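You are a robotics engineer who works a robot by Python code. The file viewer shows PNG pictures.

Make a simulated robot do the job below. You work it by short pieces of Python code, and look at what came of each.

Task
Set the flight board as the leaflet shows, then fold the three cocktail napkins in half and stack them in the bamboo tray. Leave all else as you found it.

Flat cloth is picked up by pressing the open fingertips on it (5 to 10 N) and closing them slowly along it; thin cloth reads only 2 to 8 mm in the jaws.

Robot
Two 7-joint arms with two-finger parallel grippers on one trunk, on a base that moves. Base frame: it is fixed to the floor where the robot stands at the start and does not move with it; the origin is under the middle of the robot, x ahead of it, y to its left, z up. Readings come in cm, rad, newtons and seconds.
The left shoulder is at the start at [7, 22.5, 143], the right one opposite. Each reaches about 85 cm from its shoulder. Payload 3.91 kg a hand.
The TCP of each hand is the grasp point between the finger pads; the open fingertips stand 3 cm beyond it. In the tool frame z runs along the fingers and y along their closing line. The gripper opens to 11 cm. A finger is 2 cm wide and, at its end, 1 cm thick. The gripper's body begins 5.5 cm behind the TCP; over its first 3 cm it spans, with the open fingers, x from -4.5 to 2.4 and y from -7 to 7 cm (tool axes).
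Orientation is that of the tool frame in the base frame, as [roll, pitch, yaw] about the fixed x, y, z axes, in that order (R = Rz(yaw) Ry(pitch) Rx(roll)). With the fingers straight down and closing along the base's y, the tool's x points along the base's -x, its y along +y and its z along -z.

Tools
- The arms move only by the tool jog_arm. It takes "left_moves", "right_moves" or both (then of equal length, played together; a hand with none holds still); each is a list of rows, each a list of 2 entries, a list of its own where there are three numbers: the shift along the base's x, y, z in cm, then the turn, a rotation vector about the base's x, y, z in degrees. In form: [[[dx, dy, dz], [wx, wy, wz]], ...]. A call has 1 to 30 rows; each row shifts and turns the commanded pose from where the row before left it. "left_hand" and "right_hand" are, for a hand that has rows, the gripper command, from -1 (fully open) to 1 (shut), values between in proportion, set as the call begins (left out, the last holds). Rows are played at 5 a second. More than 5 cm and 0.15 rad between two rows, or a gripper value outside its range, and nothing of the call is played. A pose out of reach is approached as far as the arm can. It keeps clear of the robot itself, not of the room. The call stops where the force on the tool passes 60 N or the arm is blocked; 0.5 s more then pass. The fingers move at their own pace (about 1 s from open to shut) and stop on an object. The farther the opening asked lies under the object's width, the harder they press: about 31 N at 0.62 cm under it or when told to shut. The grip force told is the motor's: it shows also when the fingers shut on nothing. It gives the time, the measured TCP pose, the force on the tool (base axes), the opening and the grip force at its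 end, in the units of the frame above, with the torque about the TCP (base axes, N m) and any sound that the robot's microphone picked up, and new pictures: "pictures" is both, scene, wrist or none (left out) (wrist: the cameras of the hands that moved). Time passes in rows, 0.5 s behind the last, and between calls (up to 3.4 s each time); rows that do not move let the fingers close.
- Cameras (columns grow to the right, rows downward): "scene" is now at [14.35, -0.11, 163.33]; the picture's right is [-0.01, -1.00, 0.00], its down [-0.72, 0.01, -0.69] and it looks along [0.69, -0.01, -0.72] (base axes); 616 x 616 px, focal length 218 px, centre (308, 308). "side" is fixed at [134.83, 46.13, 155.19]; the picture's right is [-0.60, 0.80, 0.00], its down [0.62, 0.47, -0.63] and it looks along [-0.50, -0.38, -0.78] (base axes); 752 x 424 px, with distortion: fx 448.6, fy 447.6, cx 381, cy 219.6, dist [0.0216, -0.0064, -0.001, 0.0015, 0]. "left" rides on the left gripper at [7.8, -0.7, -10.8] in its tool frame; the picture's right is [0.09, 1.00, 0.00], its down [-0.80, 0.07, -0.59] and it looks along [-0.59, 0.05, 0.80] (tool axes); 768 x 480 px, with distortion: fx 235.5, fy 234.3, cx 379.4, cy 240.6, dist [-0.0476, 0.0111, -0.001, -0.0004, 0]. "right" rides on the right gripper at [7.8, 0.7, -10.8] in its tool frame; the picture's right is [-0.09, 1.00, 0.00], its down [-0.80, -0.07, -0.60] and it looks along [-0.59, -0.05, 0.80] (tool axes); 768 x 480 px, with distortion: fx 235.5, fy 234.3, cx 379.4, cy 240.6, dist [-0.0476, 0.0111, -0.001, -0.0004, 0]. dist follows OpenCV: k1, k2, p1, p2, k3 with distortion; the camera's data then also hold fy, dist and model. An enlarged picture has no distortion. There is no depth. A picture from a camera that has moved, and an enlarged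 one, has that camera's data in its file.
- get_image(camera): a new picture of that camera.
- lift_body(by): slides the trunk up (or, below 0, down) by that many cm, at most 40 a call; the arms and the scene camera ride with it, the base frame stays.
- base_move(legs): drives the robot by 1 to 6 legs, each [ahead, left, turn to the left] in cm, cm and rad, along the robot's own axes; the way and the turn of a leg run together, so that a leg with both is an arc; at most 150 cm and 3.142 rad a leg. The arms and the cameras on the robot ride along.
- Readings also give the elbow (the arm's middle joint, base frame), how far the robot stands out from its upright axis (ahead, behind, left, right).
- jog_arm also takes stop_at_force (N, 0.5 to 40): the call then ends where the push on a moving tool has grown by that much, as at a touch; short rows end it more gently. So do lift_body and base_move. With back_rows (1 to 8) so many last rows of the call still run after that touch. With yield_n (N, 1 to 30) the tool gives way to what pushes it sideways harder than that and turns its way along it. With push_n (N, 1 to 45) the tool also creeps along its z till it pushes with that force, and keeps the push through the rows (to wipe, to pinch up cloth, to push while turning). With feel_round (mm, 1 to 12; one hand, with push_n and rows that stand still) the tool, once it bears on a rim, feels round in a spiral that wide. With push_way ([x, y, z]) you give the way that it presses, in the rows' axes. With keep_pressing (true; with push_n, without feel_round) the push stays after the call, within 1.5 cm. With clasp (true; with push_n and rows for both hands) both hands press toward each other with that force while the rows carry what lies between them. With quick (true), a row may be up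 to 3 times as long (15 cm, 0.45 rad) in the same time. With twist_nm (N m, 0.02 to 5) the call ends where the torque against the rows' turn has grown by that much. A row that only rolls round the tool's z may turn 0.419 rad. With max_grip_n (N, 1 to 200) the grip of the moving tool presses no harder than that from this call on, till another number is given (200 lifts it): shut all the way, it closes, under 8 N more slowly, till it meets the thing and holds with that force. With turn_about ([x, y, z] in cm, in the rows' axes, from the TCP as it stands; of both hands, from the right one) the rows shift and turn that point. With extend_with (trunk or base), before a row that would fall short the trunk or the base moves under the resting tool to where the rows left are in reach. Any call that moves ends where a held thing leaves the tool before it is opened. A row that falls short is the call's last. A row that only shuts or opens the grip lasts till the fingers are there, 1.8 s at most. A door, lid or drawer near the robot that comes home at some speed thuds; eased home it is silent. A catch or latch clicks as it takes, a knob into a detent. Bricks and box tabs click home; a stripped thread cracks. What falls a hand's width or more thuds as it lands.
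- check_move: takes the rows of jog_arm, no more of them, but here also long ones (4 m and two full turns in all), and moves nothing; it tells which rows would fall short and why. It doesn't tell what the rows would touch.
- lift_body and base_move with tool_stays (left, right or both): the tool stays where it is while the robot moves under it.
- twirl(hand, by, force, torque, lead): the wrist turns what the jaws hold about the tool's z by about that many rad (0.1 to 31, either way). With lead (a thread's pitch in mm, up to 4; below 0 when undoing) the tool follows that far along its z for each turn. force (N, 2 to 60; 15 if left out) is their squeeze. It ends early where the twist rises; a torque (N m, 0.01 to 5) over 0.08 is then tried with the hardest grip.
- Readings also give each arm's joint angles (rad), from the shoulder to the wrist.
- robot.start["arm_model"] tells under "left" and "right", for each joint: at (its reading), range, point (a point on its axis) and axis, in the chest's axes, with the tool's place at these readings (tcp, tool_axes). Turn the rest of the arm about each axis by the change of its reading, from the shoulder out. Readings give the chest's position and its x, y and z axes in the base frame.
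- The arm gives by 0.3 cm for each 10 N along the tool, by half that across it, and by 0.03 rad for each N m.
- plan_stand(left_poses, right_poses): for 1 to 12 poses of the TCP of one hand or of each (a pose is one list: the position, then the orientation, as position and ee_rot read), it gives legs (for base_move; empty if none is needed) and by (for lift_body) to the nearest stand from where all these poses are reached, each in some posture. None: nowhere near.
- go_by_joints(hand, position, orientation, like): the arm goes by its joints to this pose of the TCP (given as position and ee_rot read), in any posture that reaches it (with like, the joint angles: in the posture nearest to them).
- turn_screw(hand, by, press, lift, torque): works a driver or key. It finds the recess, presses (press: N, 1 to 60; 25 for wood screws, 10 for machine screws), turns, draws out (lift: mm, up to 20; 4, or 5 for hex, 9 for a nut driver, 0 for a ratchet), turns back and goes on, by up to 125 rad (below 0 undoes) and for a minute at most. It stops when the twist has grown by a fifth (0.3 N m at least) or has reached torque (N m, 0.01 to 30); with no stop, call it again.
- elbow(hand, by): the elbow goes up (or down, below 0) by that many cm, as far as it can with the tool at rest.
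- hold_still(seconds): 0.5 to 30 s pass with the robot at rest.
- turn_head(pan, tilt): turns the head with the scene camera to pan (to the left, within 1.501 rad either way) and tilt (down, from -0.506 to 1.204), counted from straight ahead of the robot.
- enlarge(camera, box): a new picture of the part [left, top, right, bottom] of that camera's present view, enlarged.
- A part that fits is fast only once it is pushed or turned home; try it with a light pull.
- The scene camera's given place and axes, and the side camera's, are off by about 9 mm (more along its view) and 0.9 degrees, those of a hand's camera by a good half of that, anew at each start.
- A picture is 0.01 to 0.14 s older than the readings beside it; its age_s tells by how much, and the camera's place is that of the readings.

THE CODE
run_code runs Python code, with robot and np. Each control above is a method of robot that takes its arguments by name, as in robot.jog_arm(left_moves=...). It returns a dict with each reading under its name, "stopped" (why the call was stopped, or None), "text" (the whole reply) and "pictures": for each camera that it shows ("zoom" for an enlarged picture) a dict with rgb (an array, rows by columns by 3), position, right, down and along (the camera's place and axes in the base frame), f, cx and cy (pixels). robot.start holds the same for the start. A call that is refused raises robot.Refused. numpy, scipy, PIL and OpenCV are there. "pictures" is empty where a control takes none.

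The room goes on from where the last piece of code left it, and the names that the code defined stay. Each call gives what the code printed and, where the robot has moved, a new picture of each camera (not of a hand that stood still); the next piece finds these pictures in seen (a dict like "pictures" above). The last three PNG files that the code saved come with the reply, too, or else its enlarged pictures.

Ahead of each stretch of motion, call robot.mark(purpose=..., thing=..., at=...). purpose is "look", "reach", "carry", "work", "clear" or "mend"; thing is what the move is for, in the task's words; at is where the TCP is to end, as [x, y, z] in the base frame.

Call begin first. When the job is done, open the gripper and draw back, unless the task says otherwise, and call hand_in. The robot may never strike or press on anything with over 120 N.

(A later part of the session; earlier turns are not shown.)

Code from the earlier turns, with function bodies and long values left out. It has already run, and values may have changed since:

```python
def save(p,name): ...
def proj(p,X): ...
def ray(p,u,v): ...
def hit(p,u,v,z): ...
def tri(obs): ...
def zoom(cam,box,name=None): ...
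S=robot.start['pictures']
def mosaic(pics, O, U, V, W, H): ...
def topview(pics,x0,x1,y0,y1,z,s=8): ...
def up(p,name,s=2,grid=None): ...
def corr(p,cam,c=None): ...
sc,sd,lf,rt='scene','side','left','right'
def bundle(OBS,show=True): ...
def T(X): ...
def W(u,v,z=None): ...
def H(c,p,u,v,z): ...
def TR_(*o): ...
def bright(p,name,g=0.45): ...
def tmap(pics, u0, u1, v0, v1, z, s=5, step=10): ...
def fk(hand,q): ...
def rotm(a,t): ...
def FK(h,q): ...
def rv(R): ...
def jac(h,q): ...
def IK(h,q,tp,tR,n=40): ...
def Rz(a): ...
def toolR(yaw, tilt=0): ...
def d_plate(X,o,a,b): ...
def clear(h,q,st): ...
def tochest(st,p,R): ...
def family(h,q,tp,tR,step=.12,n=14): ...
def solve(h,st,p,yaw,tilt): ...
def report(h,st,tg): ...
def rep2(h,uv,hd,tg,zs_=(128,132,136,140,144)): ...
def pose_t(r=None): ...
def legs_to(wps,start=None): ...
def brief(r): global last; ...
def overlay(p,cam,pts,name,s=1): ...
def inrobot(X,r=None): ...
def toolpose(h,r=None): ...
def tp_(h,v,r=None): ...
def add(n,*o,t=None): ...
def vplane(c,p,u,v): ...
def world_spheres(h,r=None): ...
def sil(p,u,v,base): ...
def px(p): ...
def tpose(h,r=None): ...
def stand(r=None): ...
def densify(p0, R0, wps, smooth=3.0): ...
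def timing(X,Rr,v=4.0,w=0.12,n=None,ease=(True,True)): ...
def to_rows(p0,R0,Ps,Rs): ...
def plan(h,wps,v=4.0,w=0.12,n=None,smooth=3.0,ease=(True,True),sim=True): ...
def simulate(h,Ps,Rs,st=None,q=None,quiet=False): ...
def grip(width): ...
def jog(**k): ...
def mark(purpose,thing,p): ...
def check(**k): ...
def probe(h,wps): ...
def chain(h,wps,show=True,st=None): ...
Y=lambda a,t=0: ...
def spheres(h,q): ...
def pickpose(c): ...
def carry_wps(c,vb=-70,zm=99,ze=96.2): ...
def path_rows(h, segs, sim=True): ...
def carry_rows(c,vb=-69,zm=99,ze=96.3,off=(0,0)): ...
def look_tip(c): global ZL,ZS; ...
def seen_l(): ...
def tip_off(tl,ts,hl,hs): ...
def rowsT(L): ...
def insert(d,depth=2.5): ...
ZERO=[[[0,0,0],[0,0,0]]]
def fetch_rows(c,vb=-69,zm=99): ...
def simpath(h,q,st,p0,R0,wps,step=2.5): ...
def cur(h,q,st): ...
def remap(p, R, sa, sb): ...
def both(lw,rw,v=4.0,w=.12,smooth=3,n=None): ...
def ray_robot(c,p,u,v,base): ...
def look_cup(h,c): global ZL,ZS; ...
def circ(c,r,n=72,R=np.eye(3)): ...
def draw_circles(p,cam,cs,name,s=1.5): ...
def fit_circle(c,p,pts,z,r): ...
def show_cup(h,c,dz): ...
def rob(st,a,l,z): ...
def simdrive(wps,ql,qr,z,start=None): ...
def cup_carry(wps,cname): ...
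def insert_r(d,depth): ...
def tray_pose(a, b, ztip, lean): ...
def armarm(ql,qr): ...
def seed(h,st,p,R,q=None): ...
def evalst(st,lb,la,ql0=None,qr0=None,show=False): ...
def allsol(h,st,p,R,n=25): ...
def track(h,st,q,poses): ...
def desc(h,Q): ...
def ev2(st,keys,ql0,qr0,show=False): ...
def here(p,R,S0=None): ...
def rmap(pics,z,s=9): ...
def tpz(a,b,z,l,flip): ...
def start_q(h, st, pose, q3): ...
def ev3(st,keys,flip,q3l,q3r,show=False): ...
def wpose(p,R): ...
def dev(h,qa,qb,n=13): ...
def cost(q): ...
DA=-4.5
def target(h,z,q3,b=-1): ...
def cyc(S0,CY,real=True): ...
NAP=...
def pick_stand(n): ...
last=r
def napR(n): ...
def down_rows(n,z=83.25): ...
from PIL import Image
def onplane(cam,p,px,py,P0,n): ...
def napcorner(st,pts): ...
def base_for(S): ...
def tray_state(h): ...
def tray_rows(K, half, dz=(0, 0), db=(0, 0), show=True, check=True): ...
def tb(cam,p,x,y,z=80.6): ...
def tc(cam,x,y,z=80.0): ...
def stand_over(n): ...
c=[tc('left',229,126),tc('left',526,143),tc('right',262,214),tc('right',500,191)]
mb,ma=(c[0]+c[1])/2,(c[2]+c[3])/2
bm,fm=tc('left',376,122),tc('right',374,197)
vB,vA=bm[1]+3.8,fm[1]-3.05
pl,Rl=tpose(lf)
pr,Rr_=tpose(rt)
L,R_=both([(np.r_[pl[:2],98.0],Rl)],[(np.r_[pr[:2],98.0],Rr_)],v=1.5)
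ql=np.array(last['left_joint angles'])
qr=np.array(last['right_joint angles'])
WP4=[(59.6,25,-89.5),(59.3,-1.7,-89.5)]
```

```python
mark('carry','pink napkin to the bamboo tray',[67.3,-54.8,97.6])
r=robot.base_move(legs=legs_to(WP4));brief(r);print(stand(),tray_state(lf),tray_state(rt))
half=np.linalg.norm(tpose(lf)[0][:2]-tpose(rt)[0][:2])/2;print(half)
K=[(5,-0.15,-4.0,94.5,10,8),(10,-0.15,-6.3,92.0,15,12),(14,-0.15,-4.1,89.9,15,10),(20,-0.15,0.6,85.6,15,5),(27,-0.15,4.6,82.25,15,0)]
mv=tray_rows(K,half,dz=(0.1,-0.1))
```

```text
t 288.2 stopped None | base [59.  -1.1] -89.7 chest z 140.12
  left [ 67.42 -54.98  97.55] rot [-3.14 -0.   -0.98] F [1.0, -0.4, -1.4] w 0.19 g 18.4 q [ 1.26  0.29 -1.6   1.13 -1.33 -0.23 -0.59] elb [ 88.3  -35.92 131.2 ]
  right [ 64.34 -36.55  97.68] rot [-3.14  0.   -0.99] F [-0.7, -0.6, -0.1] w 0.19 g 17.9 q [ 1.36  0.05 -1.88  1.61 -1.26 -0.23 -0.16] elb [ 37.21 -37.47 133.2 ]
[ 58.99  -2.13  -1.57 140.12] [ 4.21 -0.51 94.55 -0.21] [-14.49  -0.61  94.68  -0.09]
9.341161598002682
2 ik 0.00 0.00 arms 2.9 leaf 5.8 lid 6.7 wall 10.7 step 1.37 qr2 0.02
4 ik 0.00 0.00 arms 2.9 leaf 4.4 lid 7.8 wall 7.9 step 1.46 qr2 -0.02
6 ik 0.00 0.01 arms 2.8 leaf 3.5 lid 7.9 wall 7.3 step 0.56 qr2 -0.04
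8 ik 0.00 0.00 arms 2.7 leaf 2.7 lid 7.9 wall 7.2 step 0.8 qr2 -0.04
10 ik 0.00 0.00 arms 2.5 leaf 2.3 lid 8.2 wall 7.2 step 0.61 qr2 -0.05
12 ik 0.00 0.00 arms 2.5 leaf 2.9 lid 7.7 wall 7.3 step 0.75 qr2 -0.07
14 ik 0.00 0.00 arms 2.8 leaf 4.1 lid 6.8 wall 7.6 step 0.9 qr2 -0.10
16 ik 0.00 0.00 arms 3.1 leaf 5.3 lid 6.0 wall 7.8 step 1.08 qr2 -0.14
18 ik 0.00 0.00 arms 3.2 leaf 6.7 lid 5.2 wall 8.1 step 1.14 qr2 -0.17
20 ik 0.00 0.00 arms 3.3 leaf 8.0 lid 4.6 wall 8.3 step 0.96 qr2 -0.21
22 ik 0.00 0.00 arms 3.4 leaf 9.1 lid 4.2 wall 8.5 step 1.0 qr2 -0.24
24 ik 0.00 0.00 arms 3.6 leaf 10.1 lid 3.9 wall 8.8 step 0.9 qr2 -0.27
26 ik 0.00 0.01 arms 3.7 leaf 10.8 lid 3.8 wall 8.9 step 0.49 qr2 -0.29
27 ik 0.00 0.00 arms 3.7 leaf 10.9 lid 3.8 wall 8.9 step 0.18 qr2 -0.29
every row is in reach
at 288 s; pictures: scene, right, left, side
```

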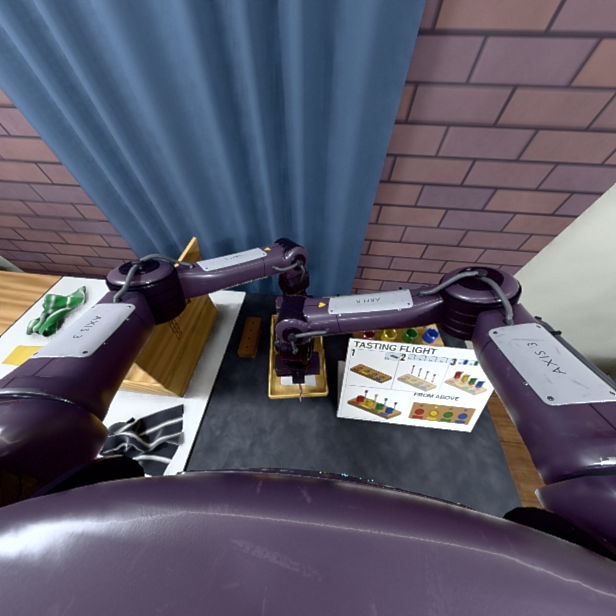

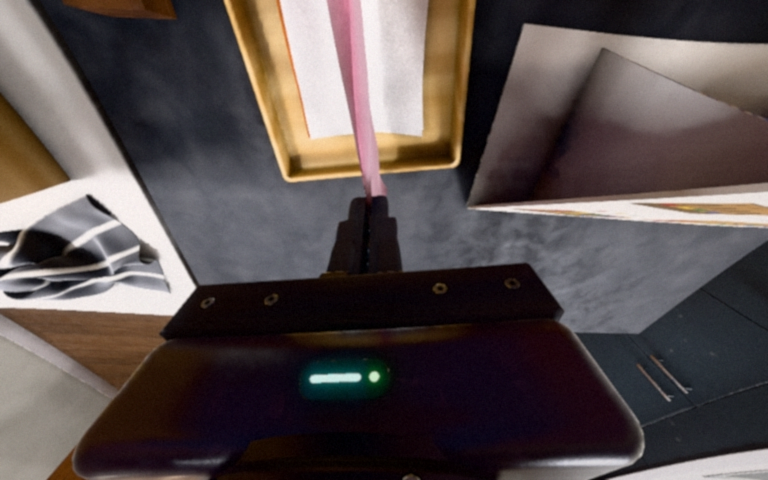

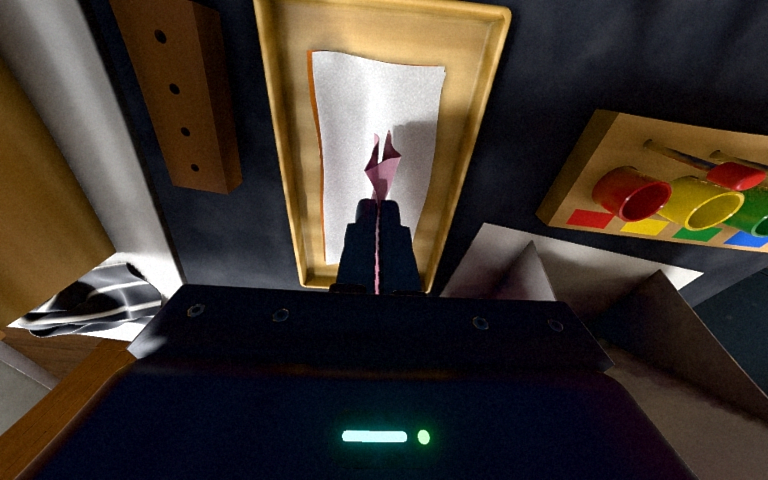

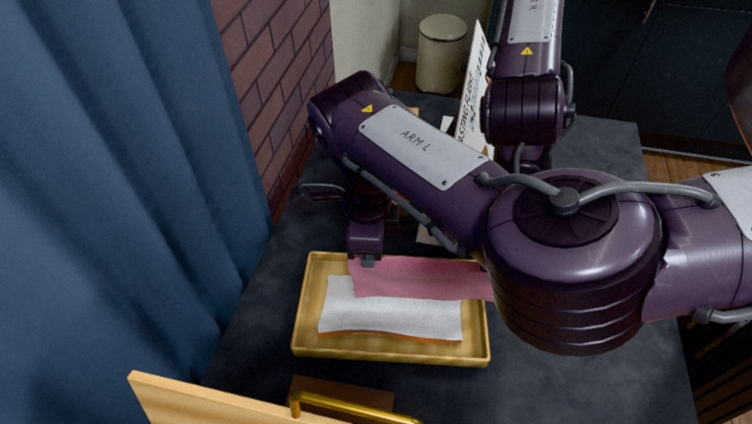

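```python
mark('carry','pink napkin onto the stack in the bamboo tray',tpz(9.2,4.6,82.35,15,True)[0])
r=jog(**mv)
print(tray_state(lf),tray_state(rt))
```

```text
t 294.9 stopped None | base [59.1 -1.1] -89.7 chest z 140.12
  left [ 74.08 -58.88  85.38] rot [ 2.88  0.   -0.99] F [0.2, -1.0, -0.3] w 0.19 g 18.1 q [ 1.06  0.28 -1.63  0.63 -0.93  0.1  -1.08] elb [ 87.93 -33.56 125.6 ]
  right [ 70.43 -40.55  85.22] rot [ 3.14  0.   -0.99] F [-0.9, -1.1, 0.4] w 0.19 g 17.7 q [ 1.08 -0.28 -2.    0.86 -1.05 -0.18 -0.54] elb [ 46.54 -32.78 126.  ]
  + left joints allow a turn about the tool's z of [2.618, -5.934]
  + right joints allow a turn about the tool's z of [3.665, -0.698]
[ 9.12  4.65 82.48 14.99] [-9.56  4.75 82.22  0.21]
at 295 s; pictures: scene, right, left, side
```

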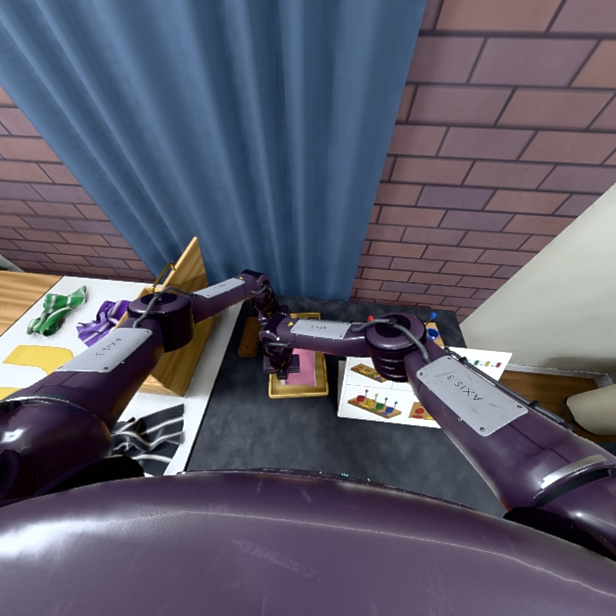

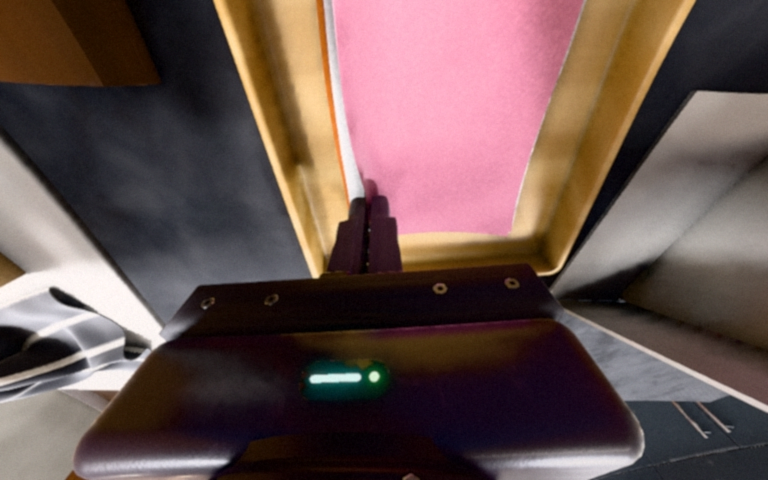

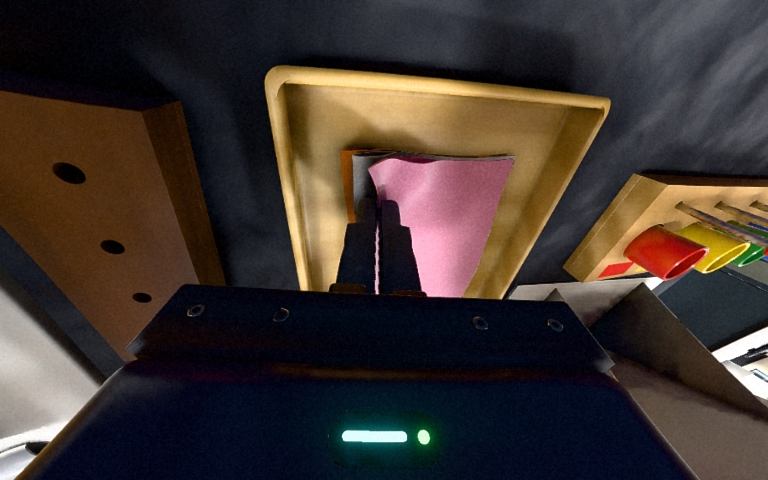

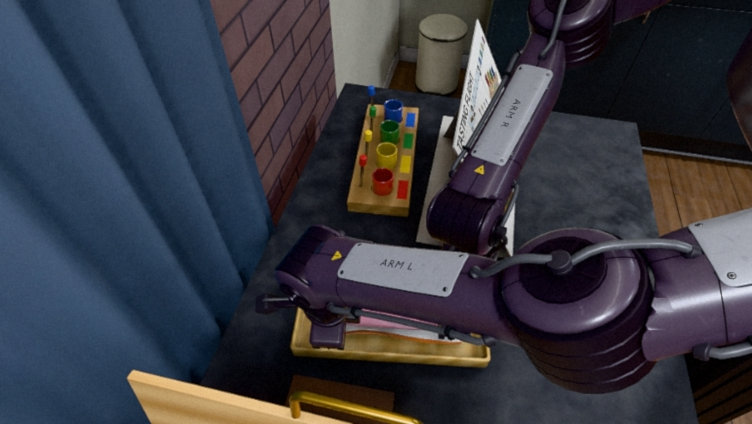

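```python
mark('clear','pink napkin',tpz(9.3+DA,-1,94.5,0,True)[0])
r=jog(left_moves=ZERO,right_moves=ZERO,left_hand=grip(5.0),right_hand=grip(5.0))
```

```text
t 296.0 stopped None | base [59.1 -1.1] -89.7 chest z 140.12
  left [ 74.07 -58.91  85.4 ] rot [ 2.88  0.   -0.99] F [0.5, -0.5, -0.8] w 4.99 g 0.2 q [ 1.06  0.27 -1.63  0.62 -0.93  0.11 -1.08] elb [ 87.8  -33.61 125.7 ]
  right [ 70.41 -40.61  85.23] rot [-3.14  0.   -0.99] F [-1.0, -1.8, 0.4] w 5.06 g 0.0 q [ 1.08 -0.27 -2.    0.86 -1.05 -0.18 -0.54] elb [ 46.41 -32.83 126.  ]
  + left_mean force [0.42, -0.64, -0.61]
  + right_mean force [-0.99, -1.34, 0.53]
  + left joints allow a turn about the tool's z of [2.618, -5.934]
  + right joints allow a turn about the tool's z of [3.665, -0.698]
at 296 s; pictures: scene, right, left, side
```

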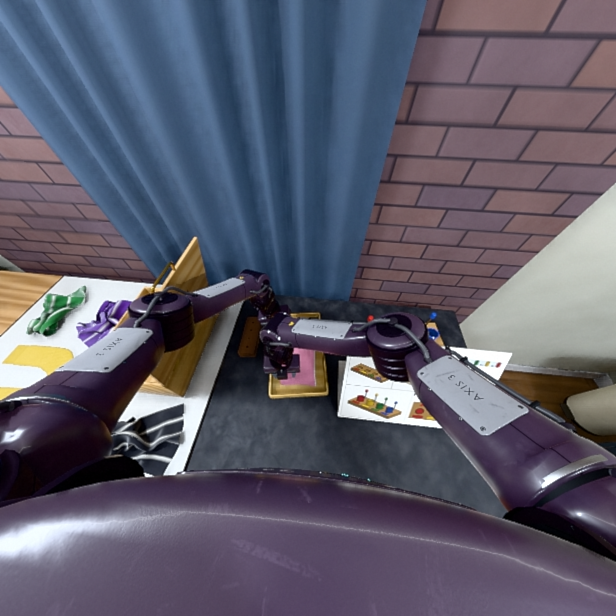

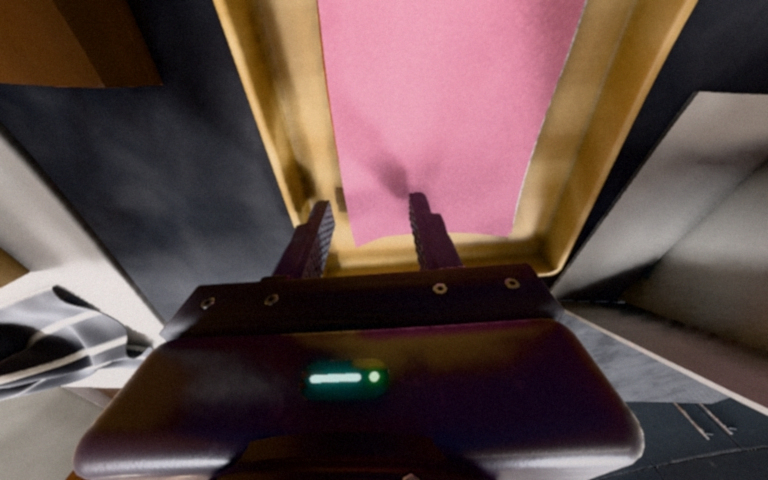

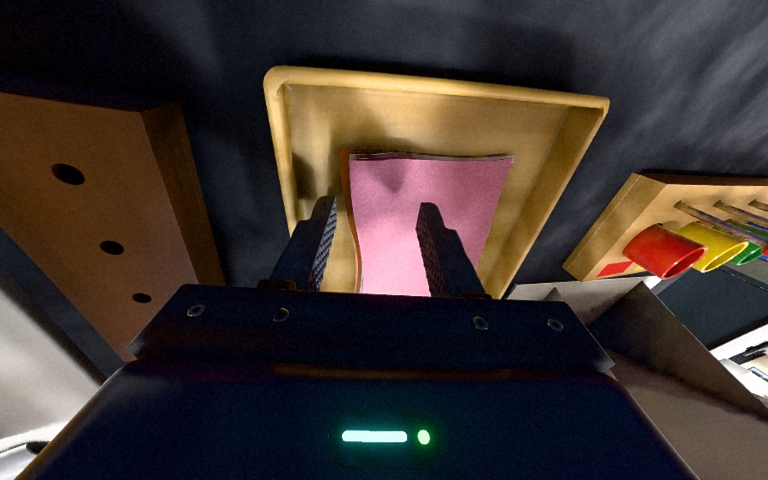

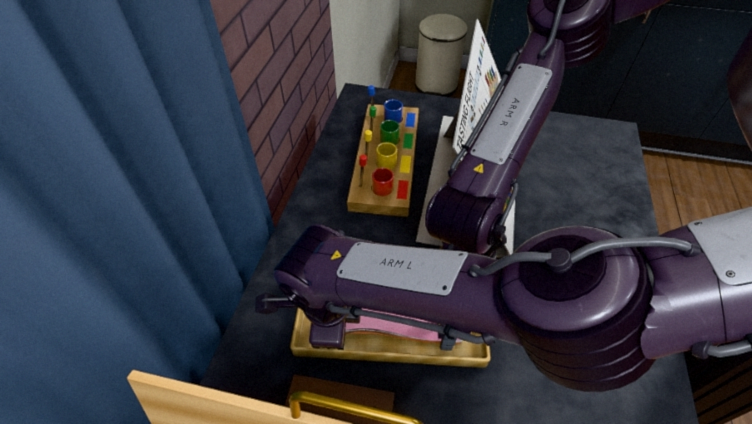

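```python
K=[(4,-0.3,4.2,86.2,10,0),(12,DA,-1,94.3,0,0)]
mv=tray_rows(K,9.35)
r=jog(**mv)
zl=zoom('left',[230,0,530,300],'zl.png')
zr=zoom('right',[220,0,500,210],'zr.png')
```

```text
2 ik 0.00 0.00 arms 3.5 leaf 10.8 lid 3.7 wall 8.9 step 1.0 qr2 -0.25
4 ik 0.00 0.00 arms 3.3 leaf 10.3 lid 3.7 wall 8.8 step 1.16 qr2 -0.20
6 ik 0.00 0.00 arms 3.1 leaf 9.2 lid 4.1 wall 9.2 step 1.55 qr2 -0.13
8 ik 0.00 0.00 arms 3.0 leaf 7.4 lid 5.1 wall 10.2 step 1.84 qr2 -0.04
10 ik 0.00 0.00 arms 2.9 leaf 6.4 lid 6.3 wall 11.2 step 1.45 qr2 0.04
12 ik 0.00 0.00 arms 2.9 leaf 6.1 lid 7.0 wall 11.7 step 0.37 qr2 0.07
every row is in reach
t 299.6 stopped None | base [59.1 -1.1] -89.7 chest z 140.19
  left [ 67.08 -55.64  97.23] rot [-3.14 -0.   -0.99] F [0.7, -0.6, 0.0] w 4.99 g 0.0 q [ 1.25  0.25 -1.59  1.05 -1.32 -0.22 -0.64] elb [ 87.14 -36.06 130.89]
  right [ 64.01 -37.21  97.22] rot [ 3.14 -0.   -0.99] F [-0.6, -1.6, 0.0] w 5.06 g 0.0 q [ 1.35  0.05 -1.89  1.58 -1.25 -0.23 -0.2 ] elb [ 36.93 -37.35 133.  ]
  + left joints allow a turn about the tool's z of [2.967, -3.665]
  + right joints allow a turn about the tool's z of [3.316, -3.142]
at 300 s; pictures: scene, right, left, side, zl.png, zr.png
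```

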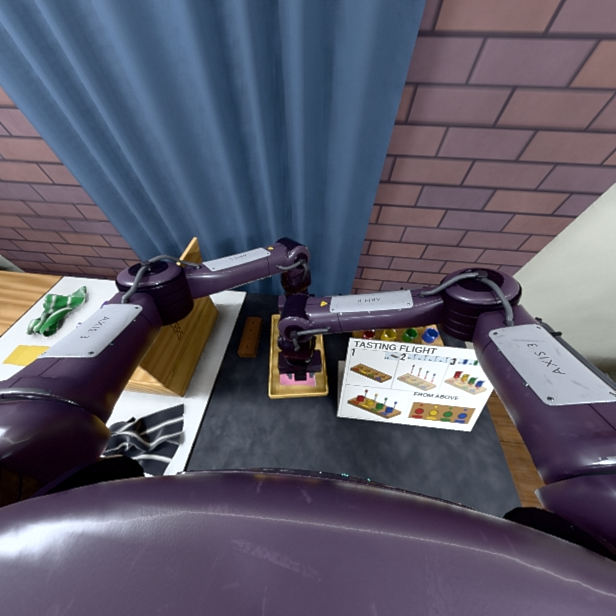

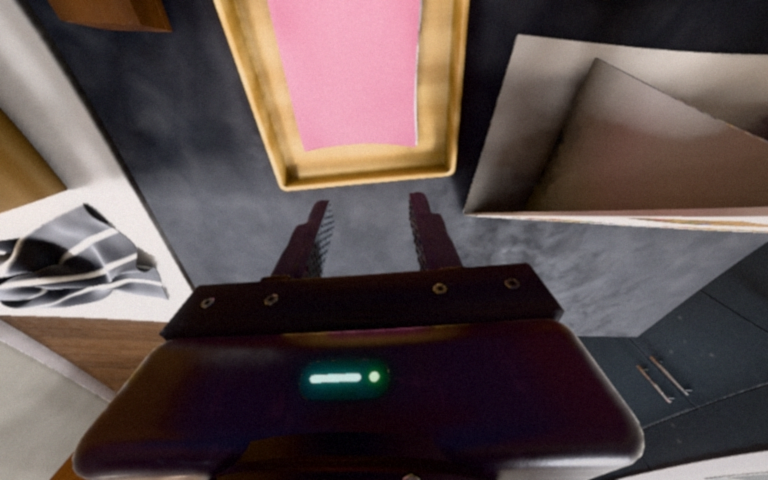

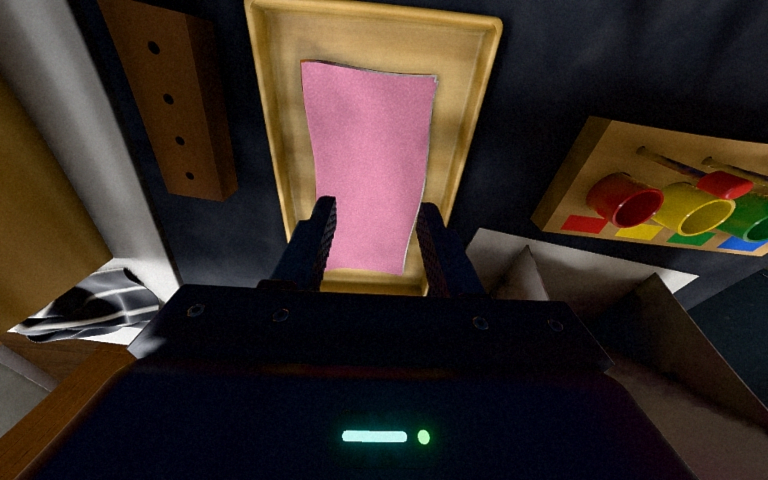

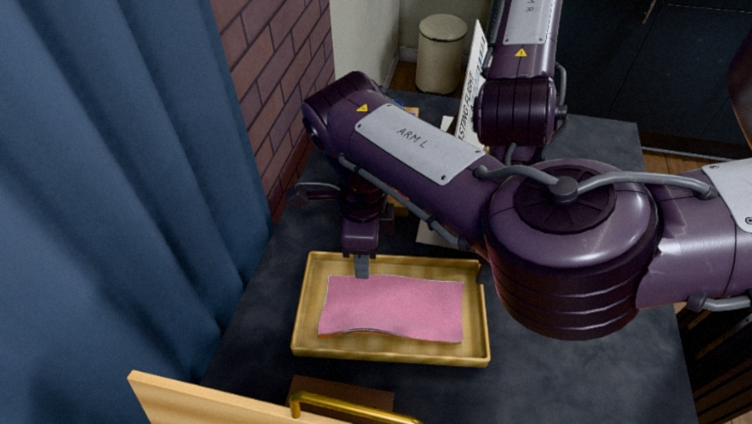

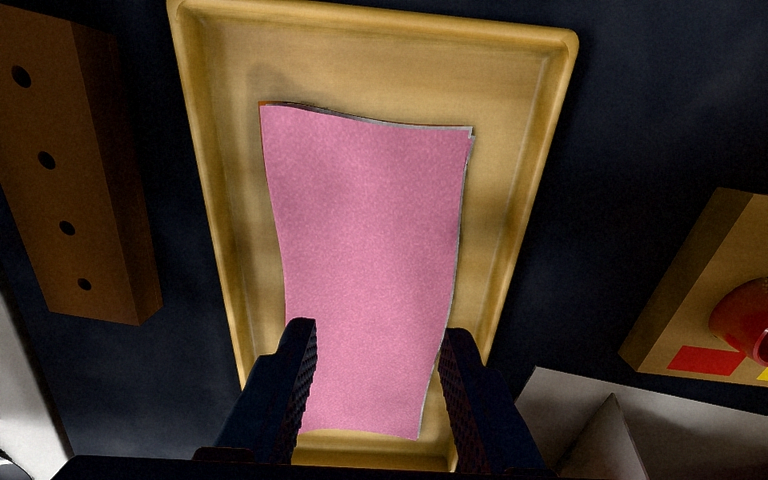

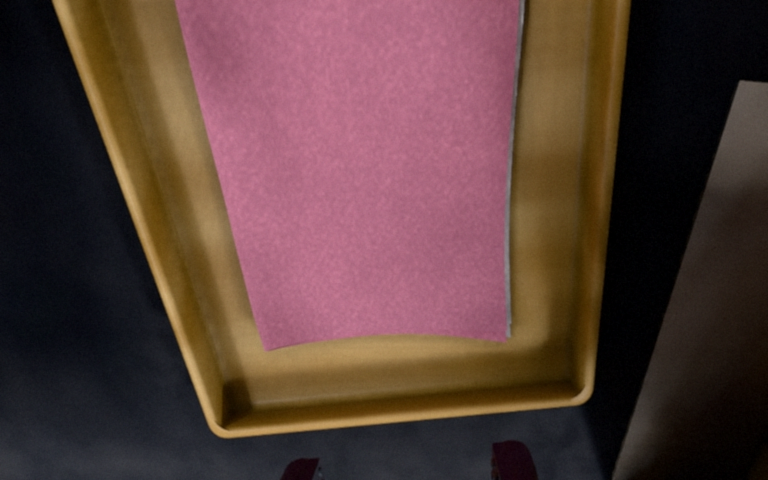

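```python
print('pink corners a,b',tb('left',seen['left'],303,62,81.2),tb('left',seen['left'],435,77,81.2),tb('right',seen['right'],305,150,81.2),tb('right',seen['right'],414,146,81.2))
mark('clear','napkin stack in the bamboo tray',[67.1,-25.6,97.2])
r=robot.base_move(legs=[[-30,0,0]]);brief(r)
zoom('side',[300,70,520,230],'z1.png');zoom('side',[280,235,505,380],'z2.png')
now=robot.get_image(camera='side')['pictures']['side']
Image.fromarray(np.vstack([S['side']['rgb'],now['rgb']])).save('z3.png')
```

```text
pink corners a,b [12.5  6.2] [12.3 -5.7] [-12.7   6.5] [-13.3  -5.5]
t 302.2 stopped None | base [58.8 28.8] -89.7 chest z 140.2
  left [ 66.91 -25.8   97.28] rot [-3.14 -0.   -0.99] F [-0.5, -0.5, 0.0] w 4.99 g 0.1 q [ 1.25  0.25 -1.59  1.05 -1.32 -0.22 -0.64] elb [ 86.9   -6.26 130.9 ]
  right [63.84 -7.37 97.25] rot [ 3.14 -0.   -0.99] F [-0.4, -1.3, 0.1] w 5.06 g 0.2 q [ 1.35  0.05 -1.89  1.58 -1.25 -0.23 -0.2 ] elb [ 36.78  -7.59 133.  ]
at 302 s; pictures: scene, right, left, side, z1.png, z2.png, z3.png
```

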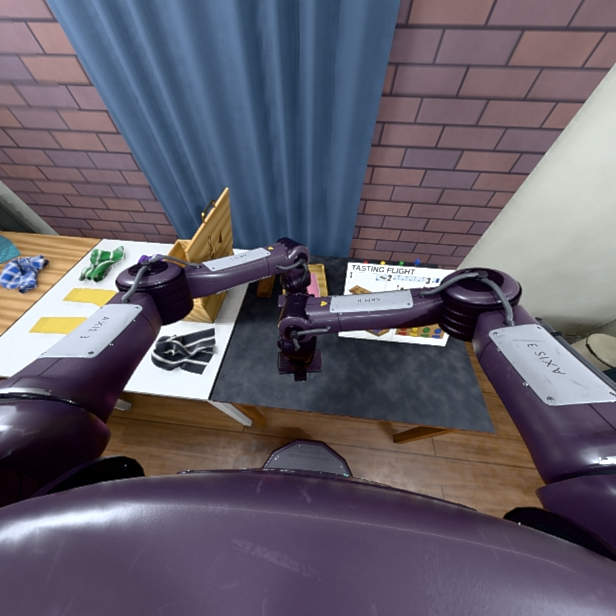

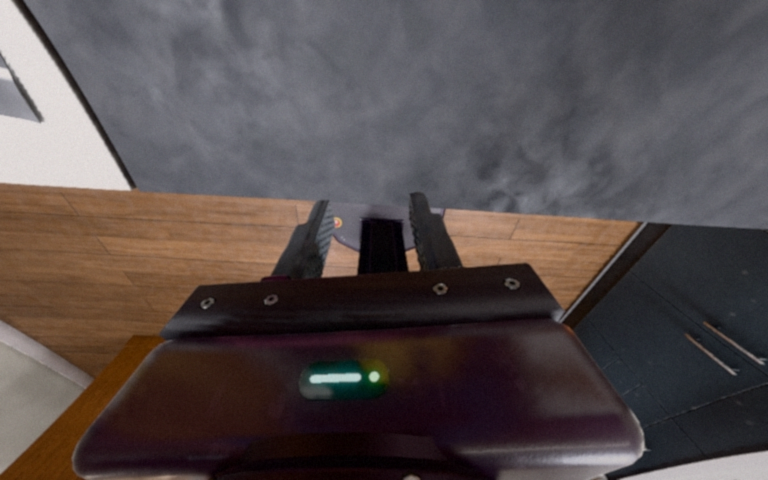

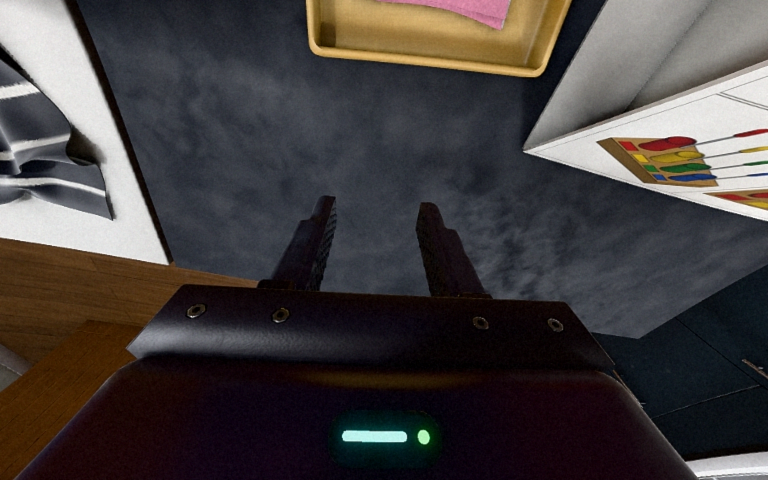

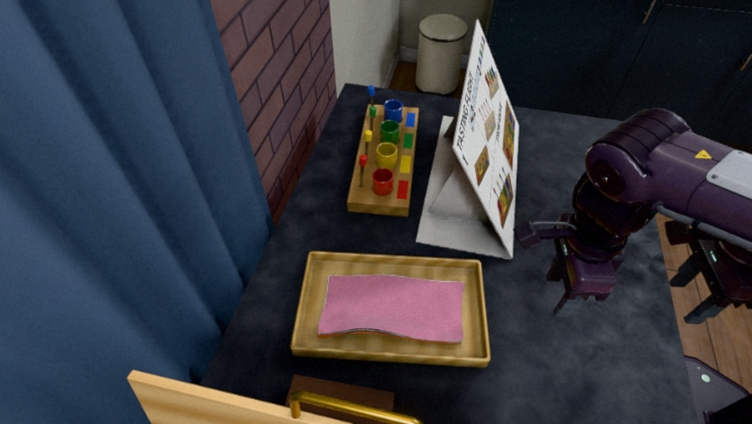

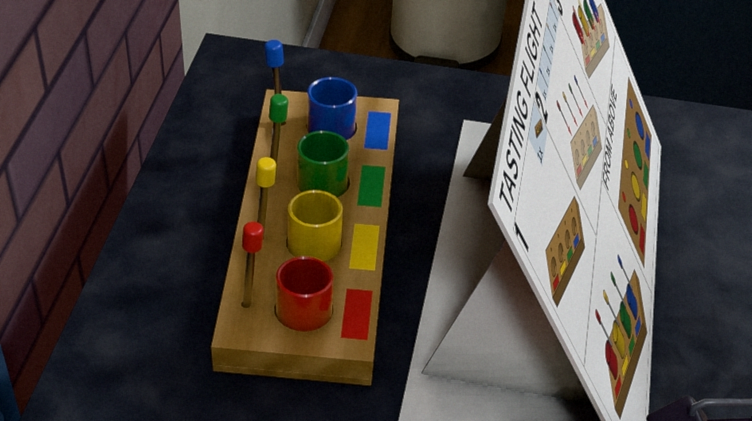

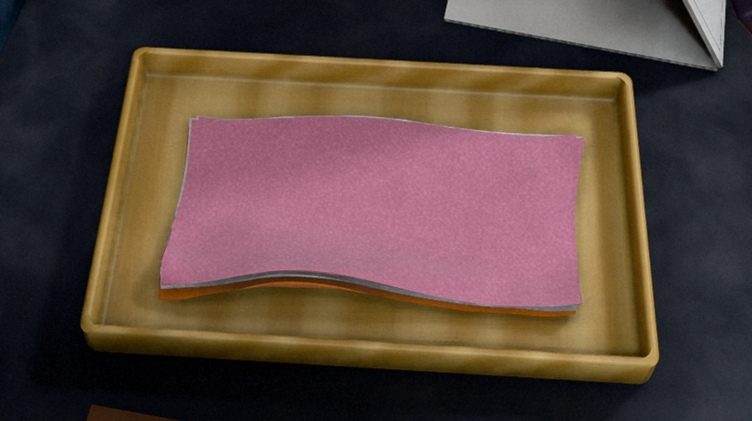

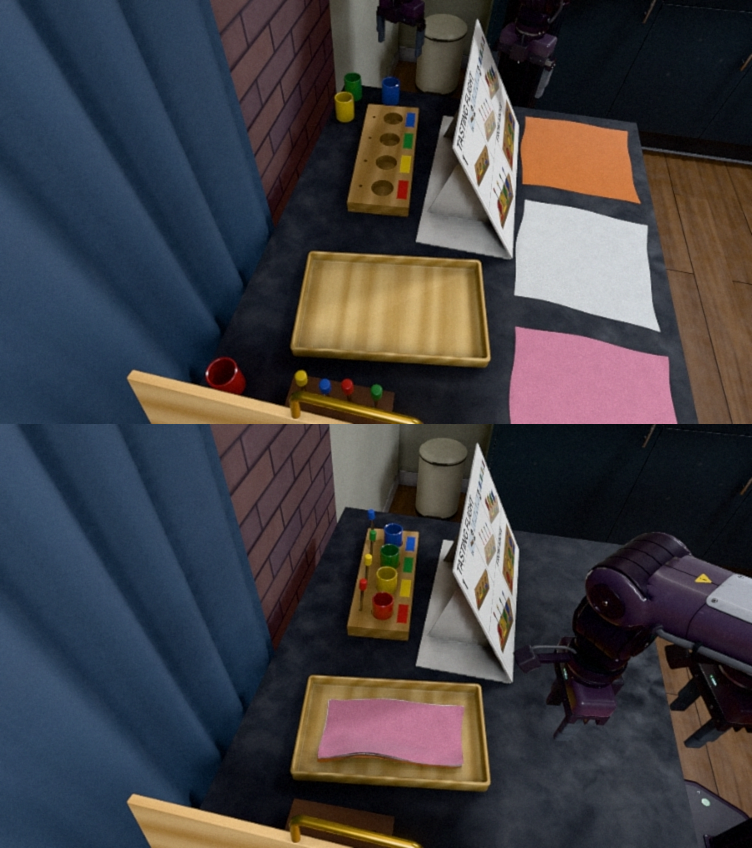

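```python
z2=zoom('side',[280,235,505,380])
for z in (80.8,81.2,81.6,82.0,82.5):
    print(z,'side',[tb('side',z2,x,y,z).tolist() for x,y in((163,287),(300,270),(450,296),(580,303))],'| left',[tb('left',zl,x,y,z).tolist() for x,y in((261,106),(268,200),(282,260),(286,300))])
```

```text
80.8 side [[12.3, 6.1], [4.2, 4.5], [-4.8, 5.6], [-12.6, 5.5]] | left [[12.5, 6.4], [7.6, 6.5], [3.8, 6.0], [0.8, 6.0]]
81.2 side [[12.3, 6.3], [4.2, 4.7], [-4.8, 5.8], [-12.5, 5.7]] | left [[12.5, 6.3], [7.7, 6.4], [3.9, 5.9], [0.9, 5.9]]
81.6 side [[12.2, 6.5], [4.2, 4.9], [-4.8, 5.9], [-12.4, 5.9]] | left [[12.5, 6.2], [7.8, 6.3], [4.0, 5.8], [1.1, 5.8]]
82.0 side [[12.1, 6.6], [4.2, 5.0], [-4.8, 6.1], [-12.4, 6.1]] | left [[12.5, 6.1], [7.8, 6.2], [4.2, 5.7], [1.3, 5.7]]
82.5 side [[12.1, 6.9], [4.1, 5.3], [-4.7, 6.4], [-12.3, 6.3]] | left [[12.5, 6.0], [7.9, 6.1], [4.3, 5.6], [1.5, 5.5]]
at 302 s; pictures: 397_zoom.png
```

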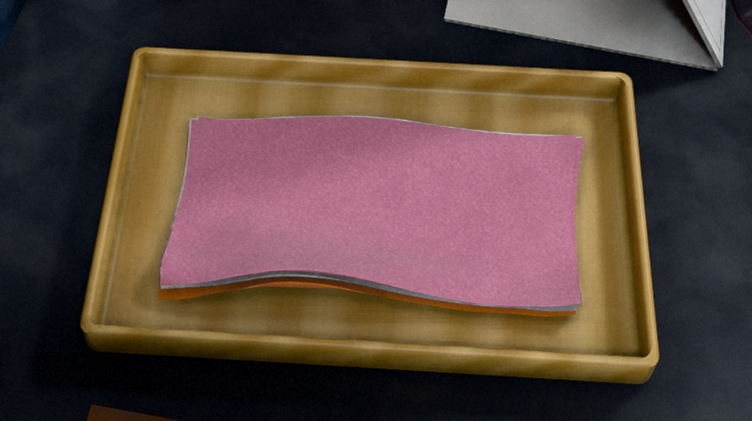

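Request:
hand_in()

```text
Handed in.
```

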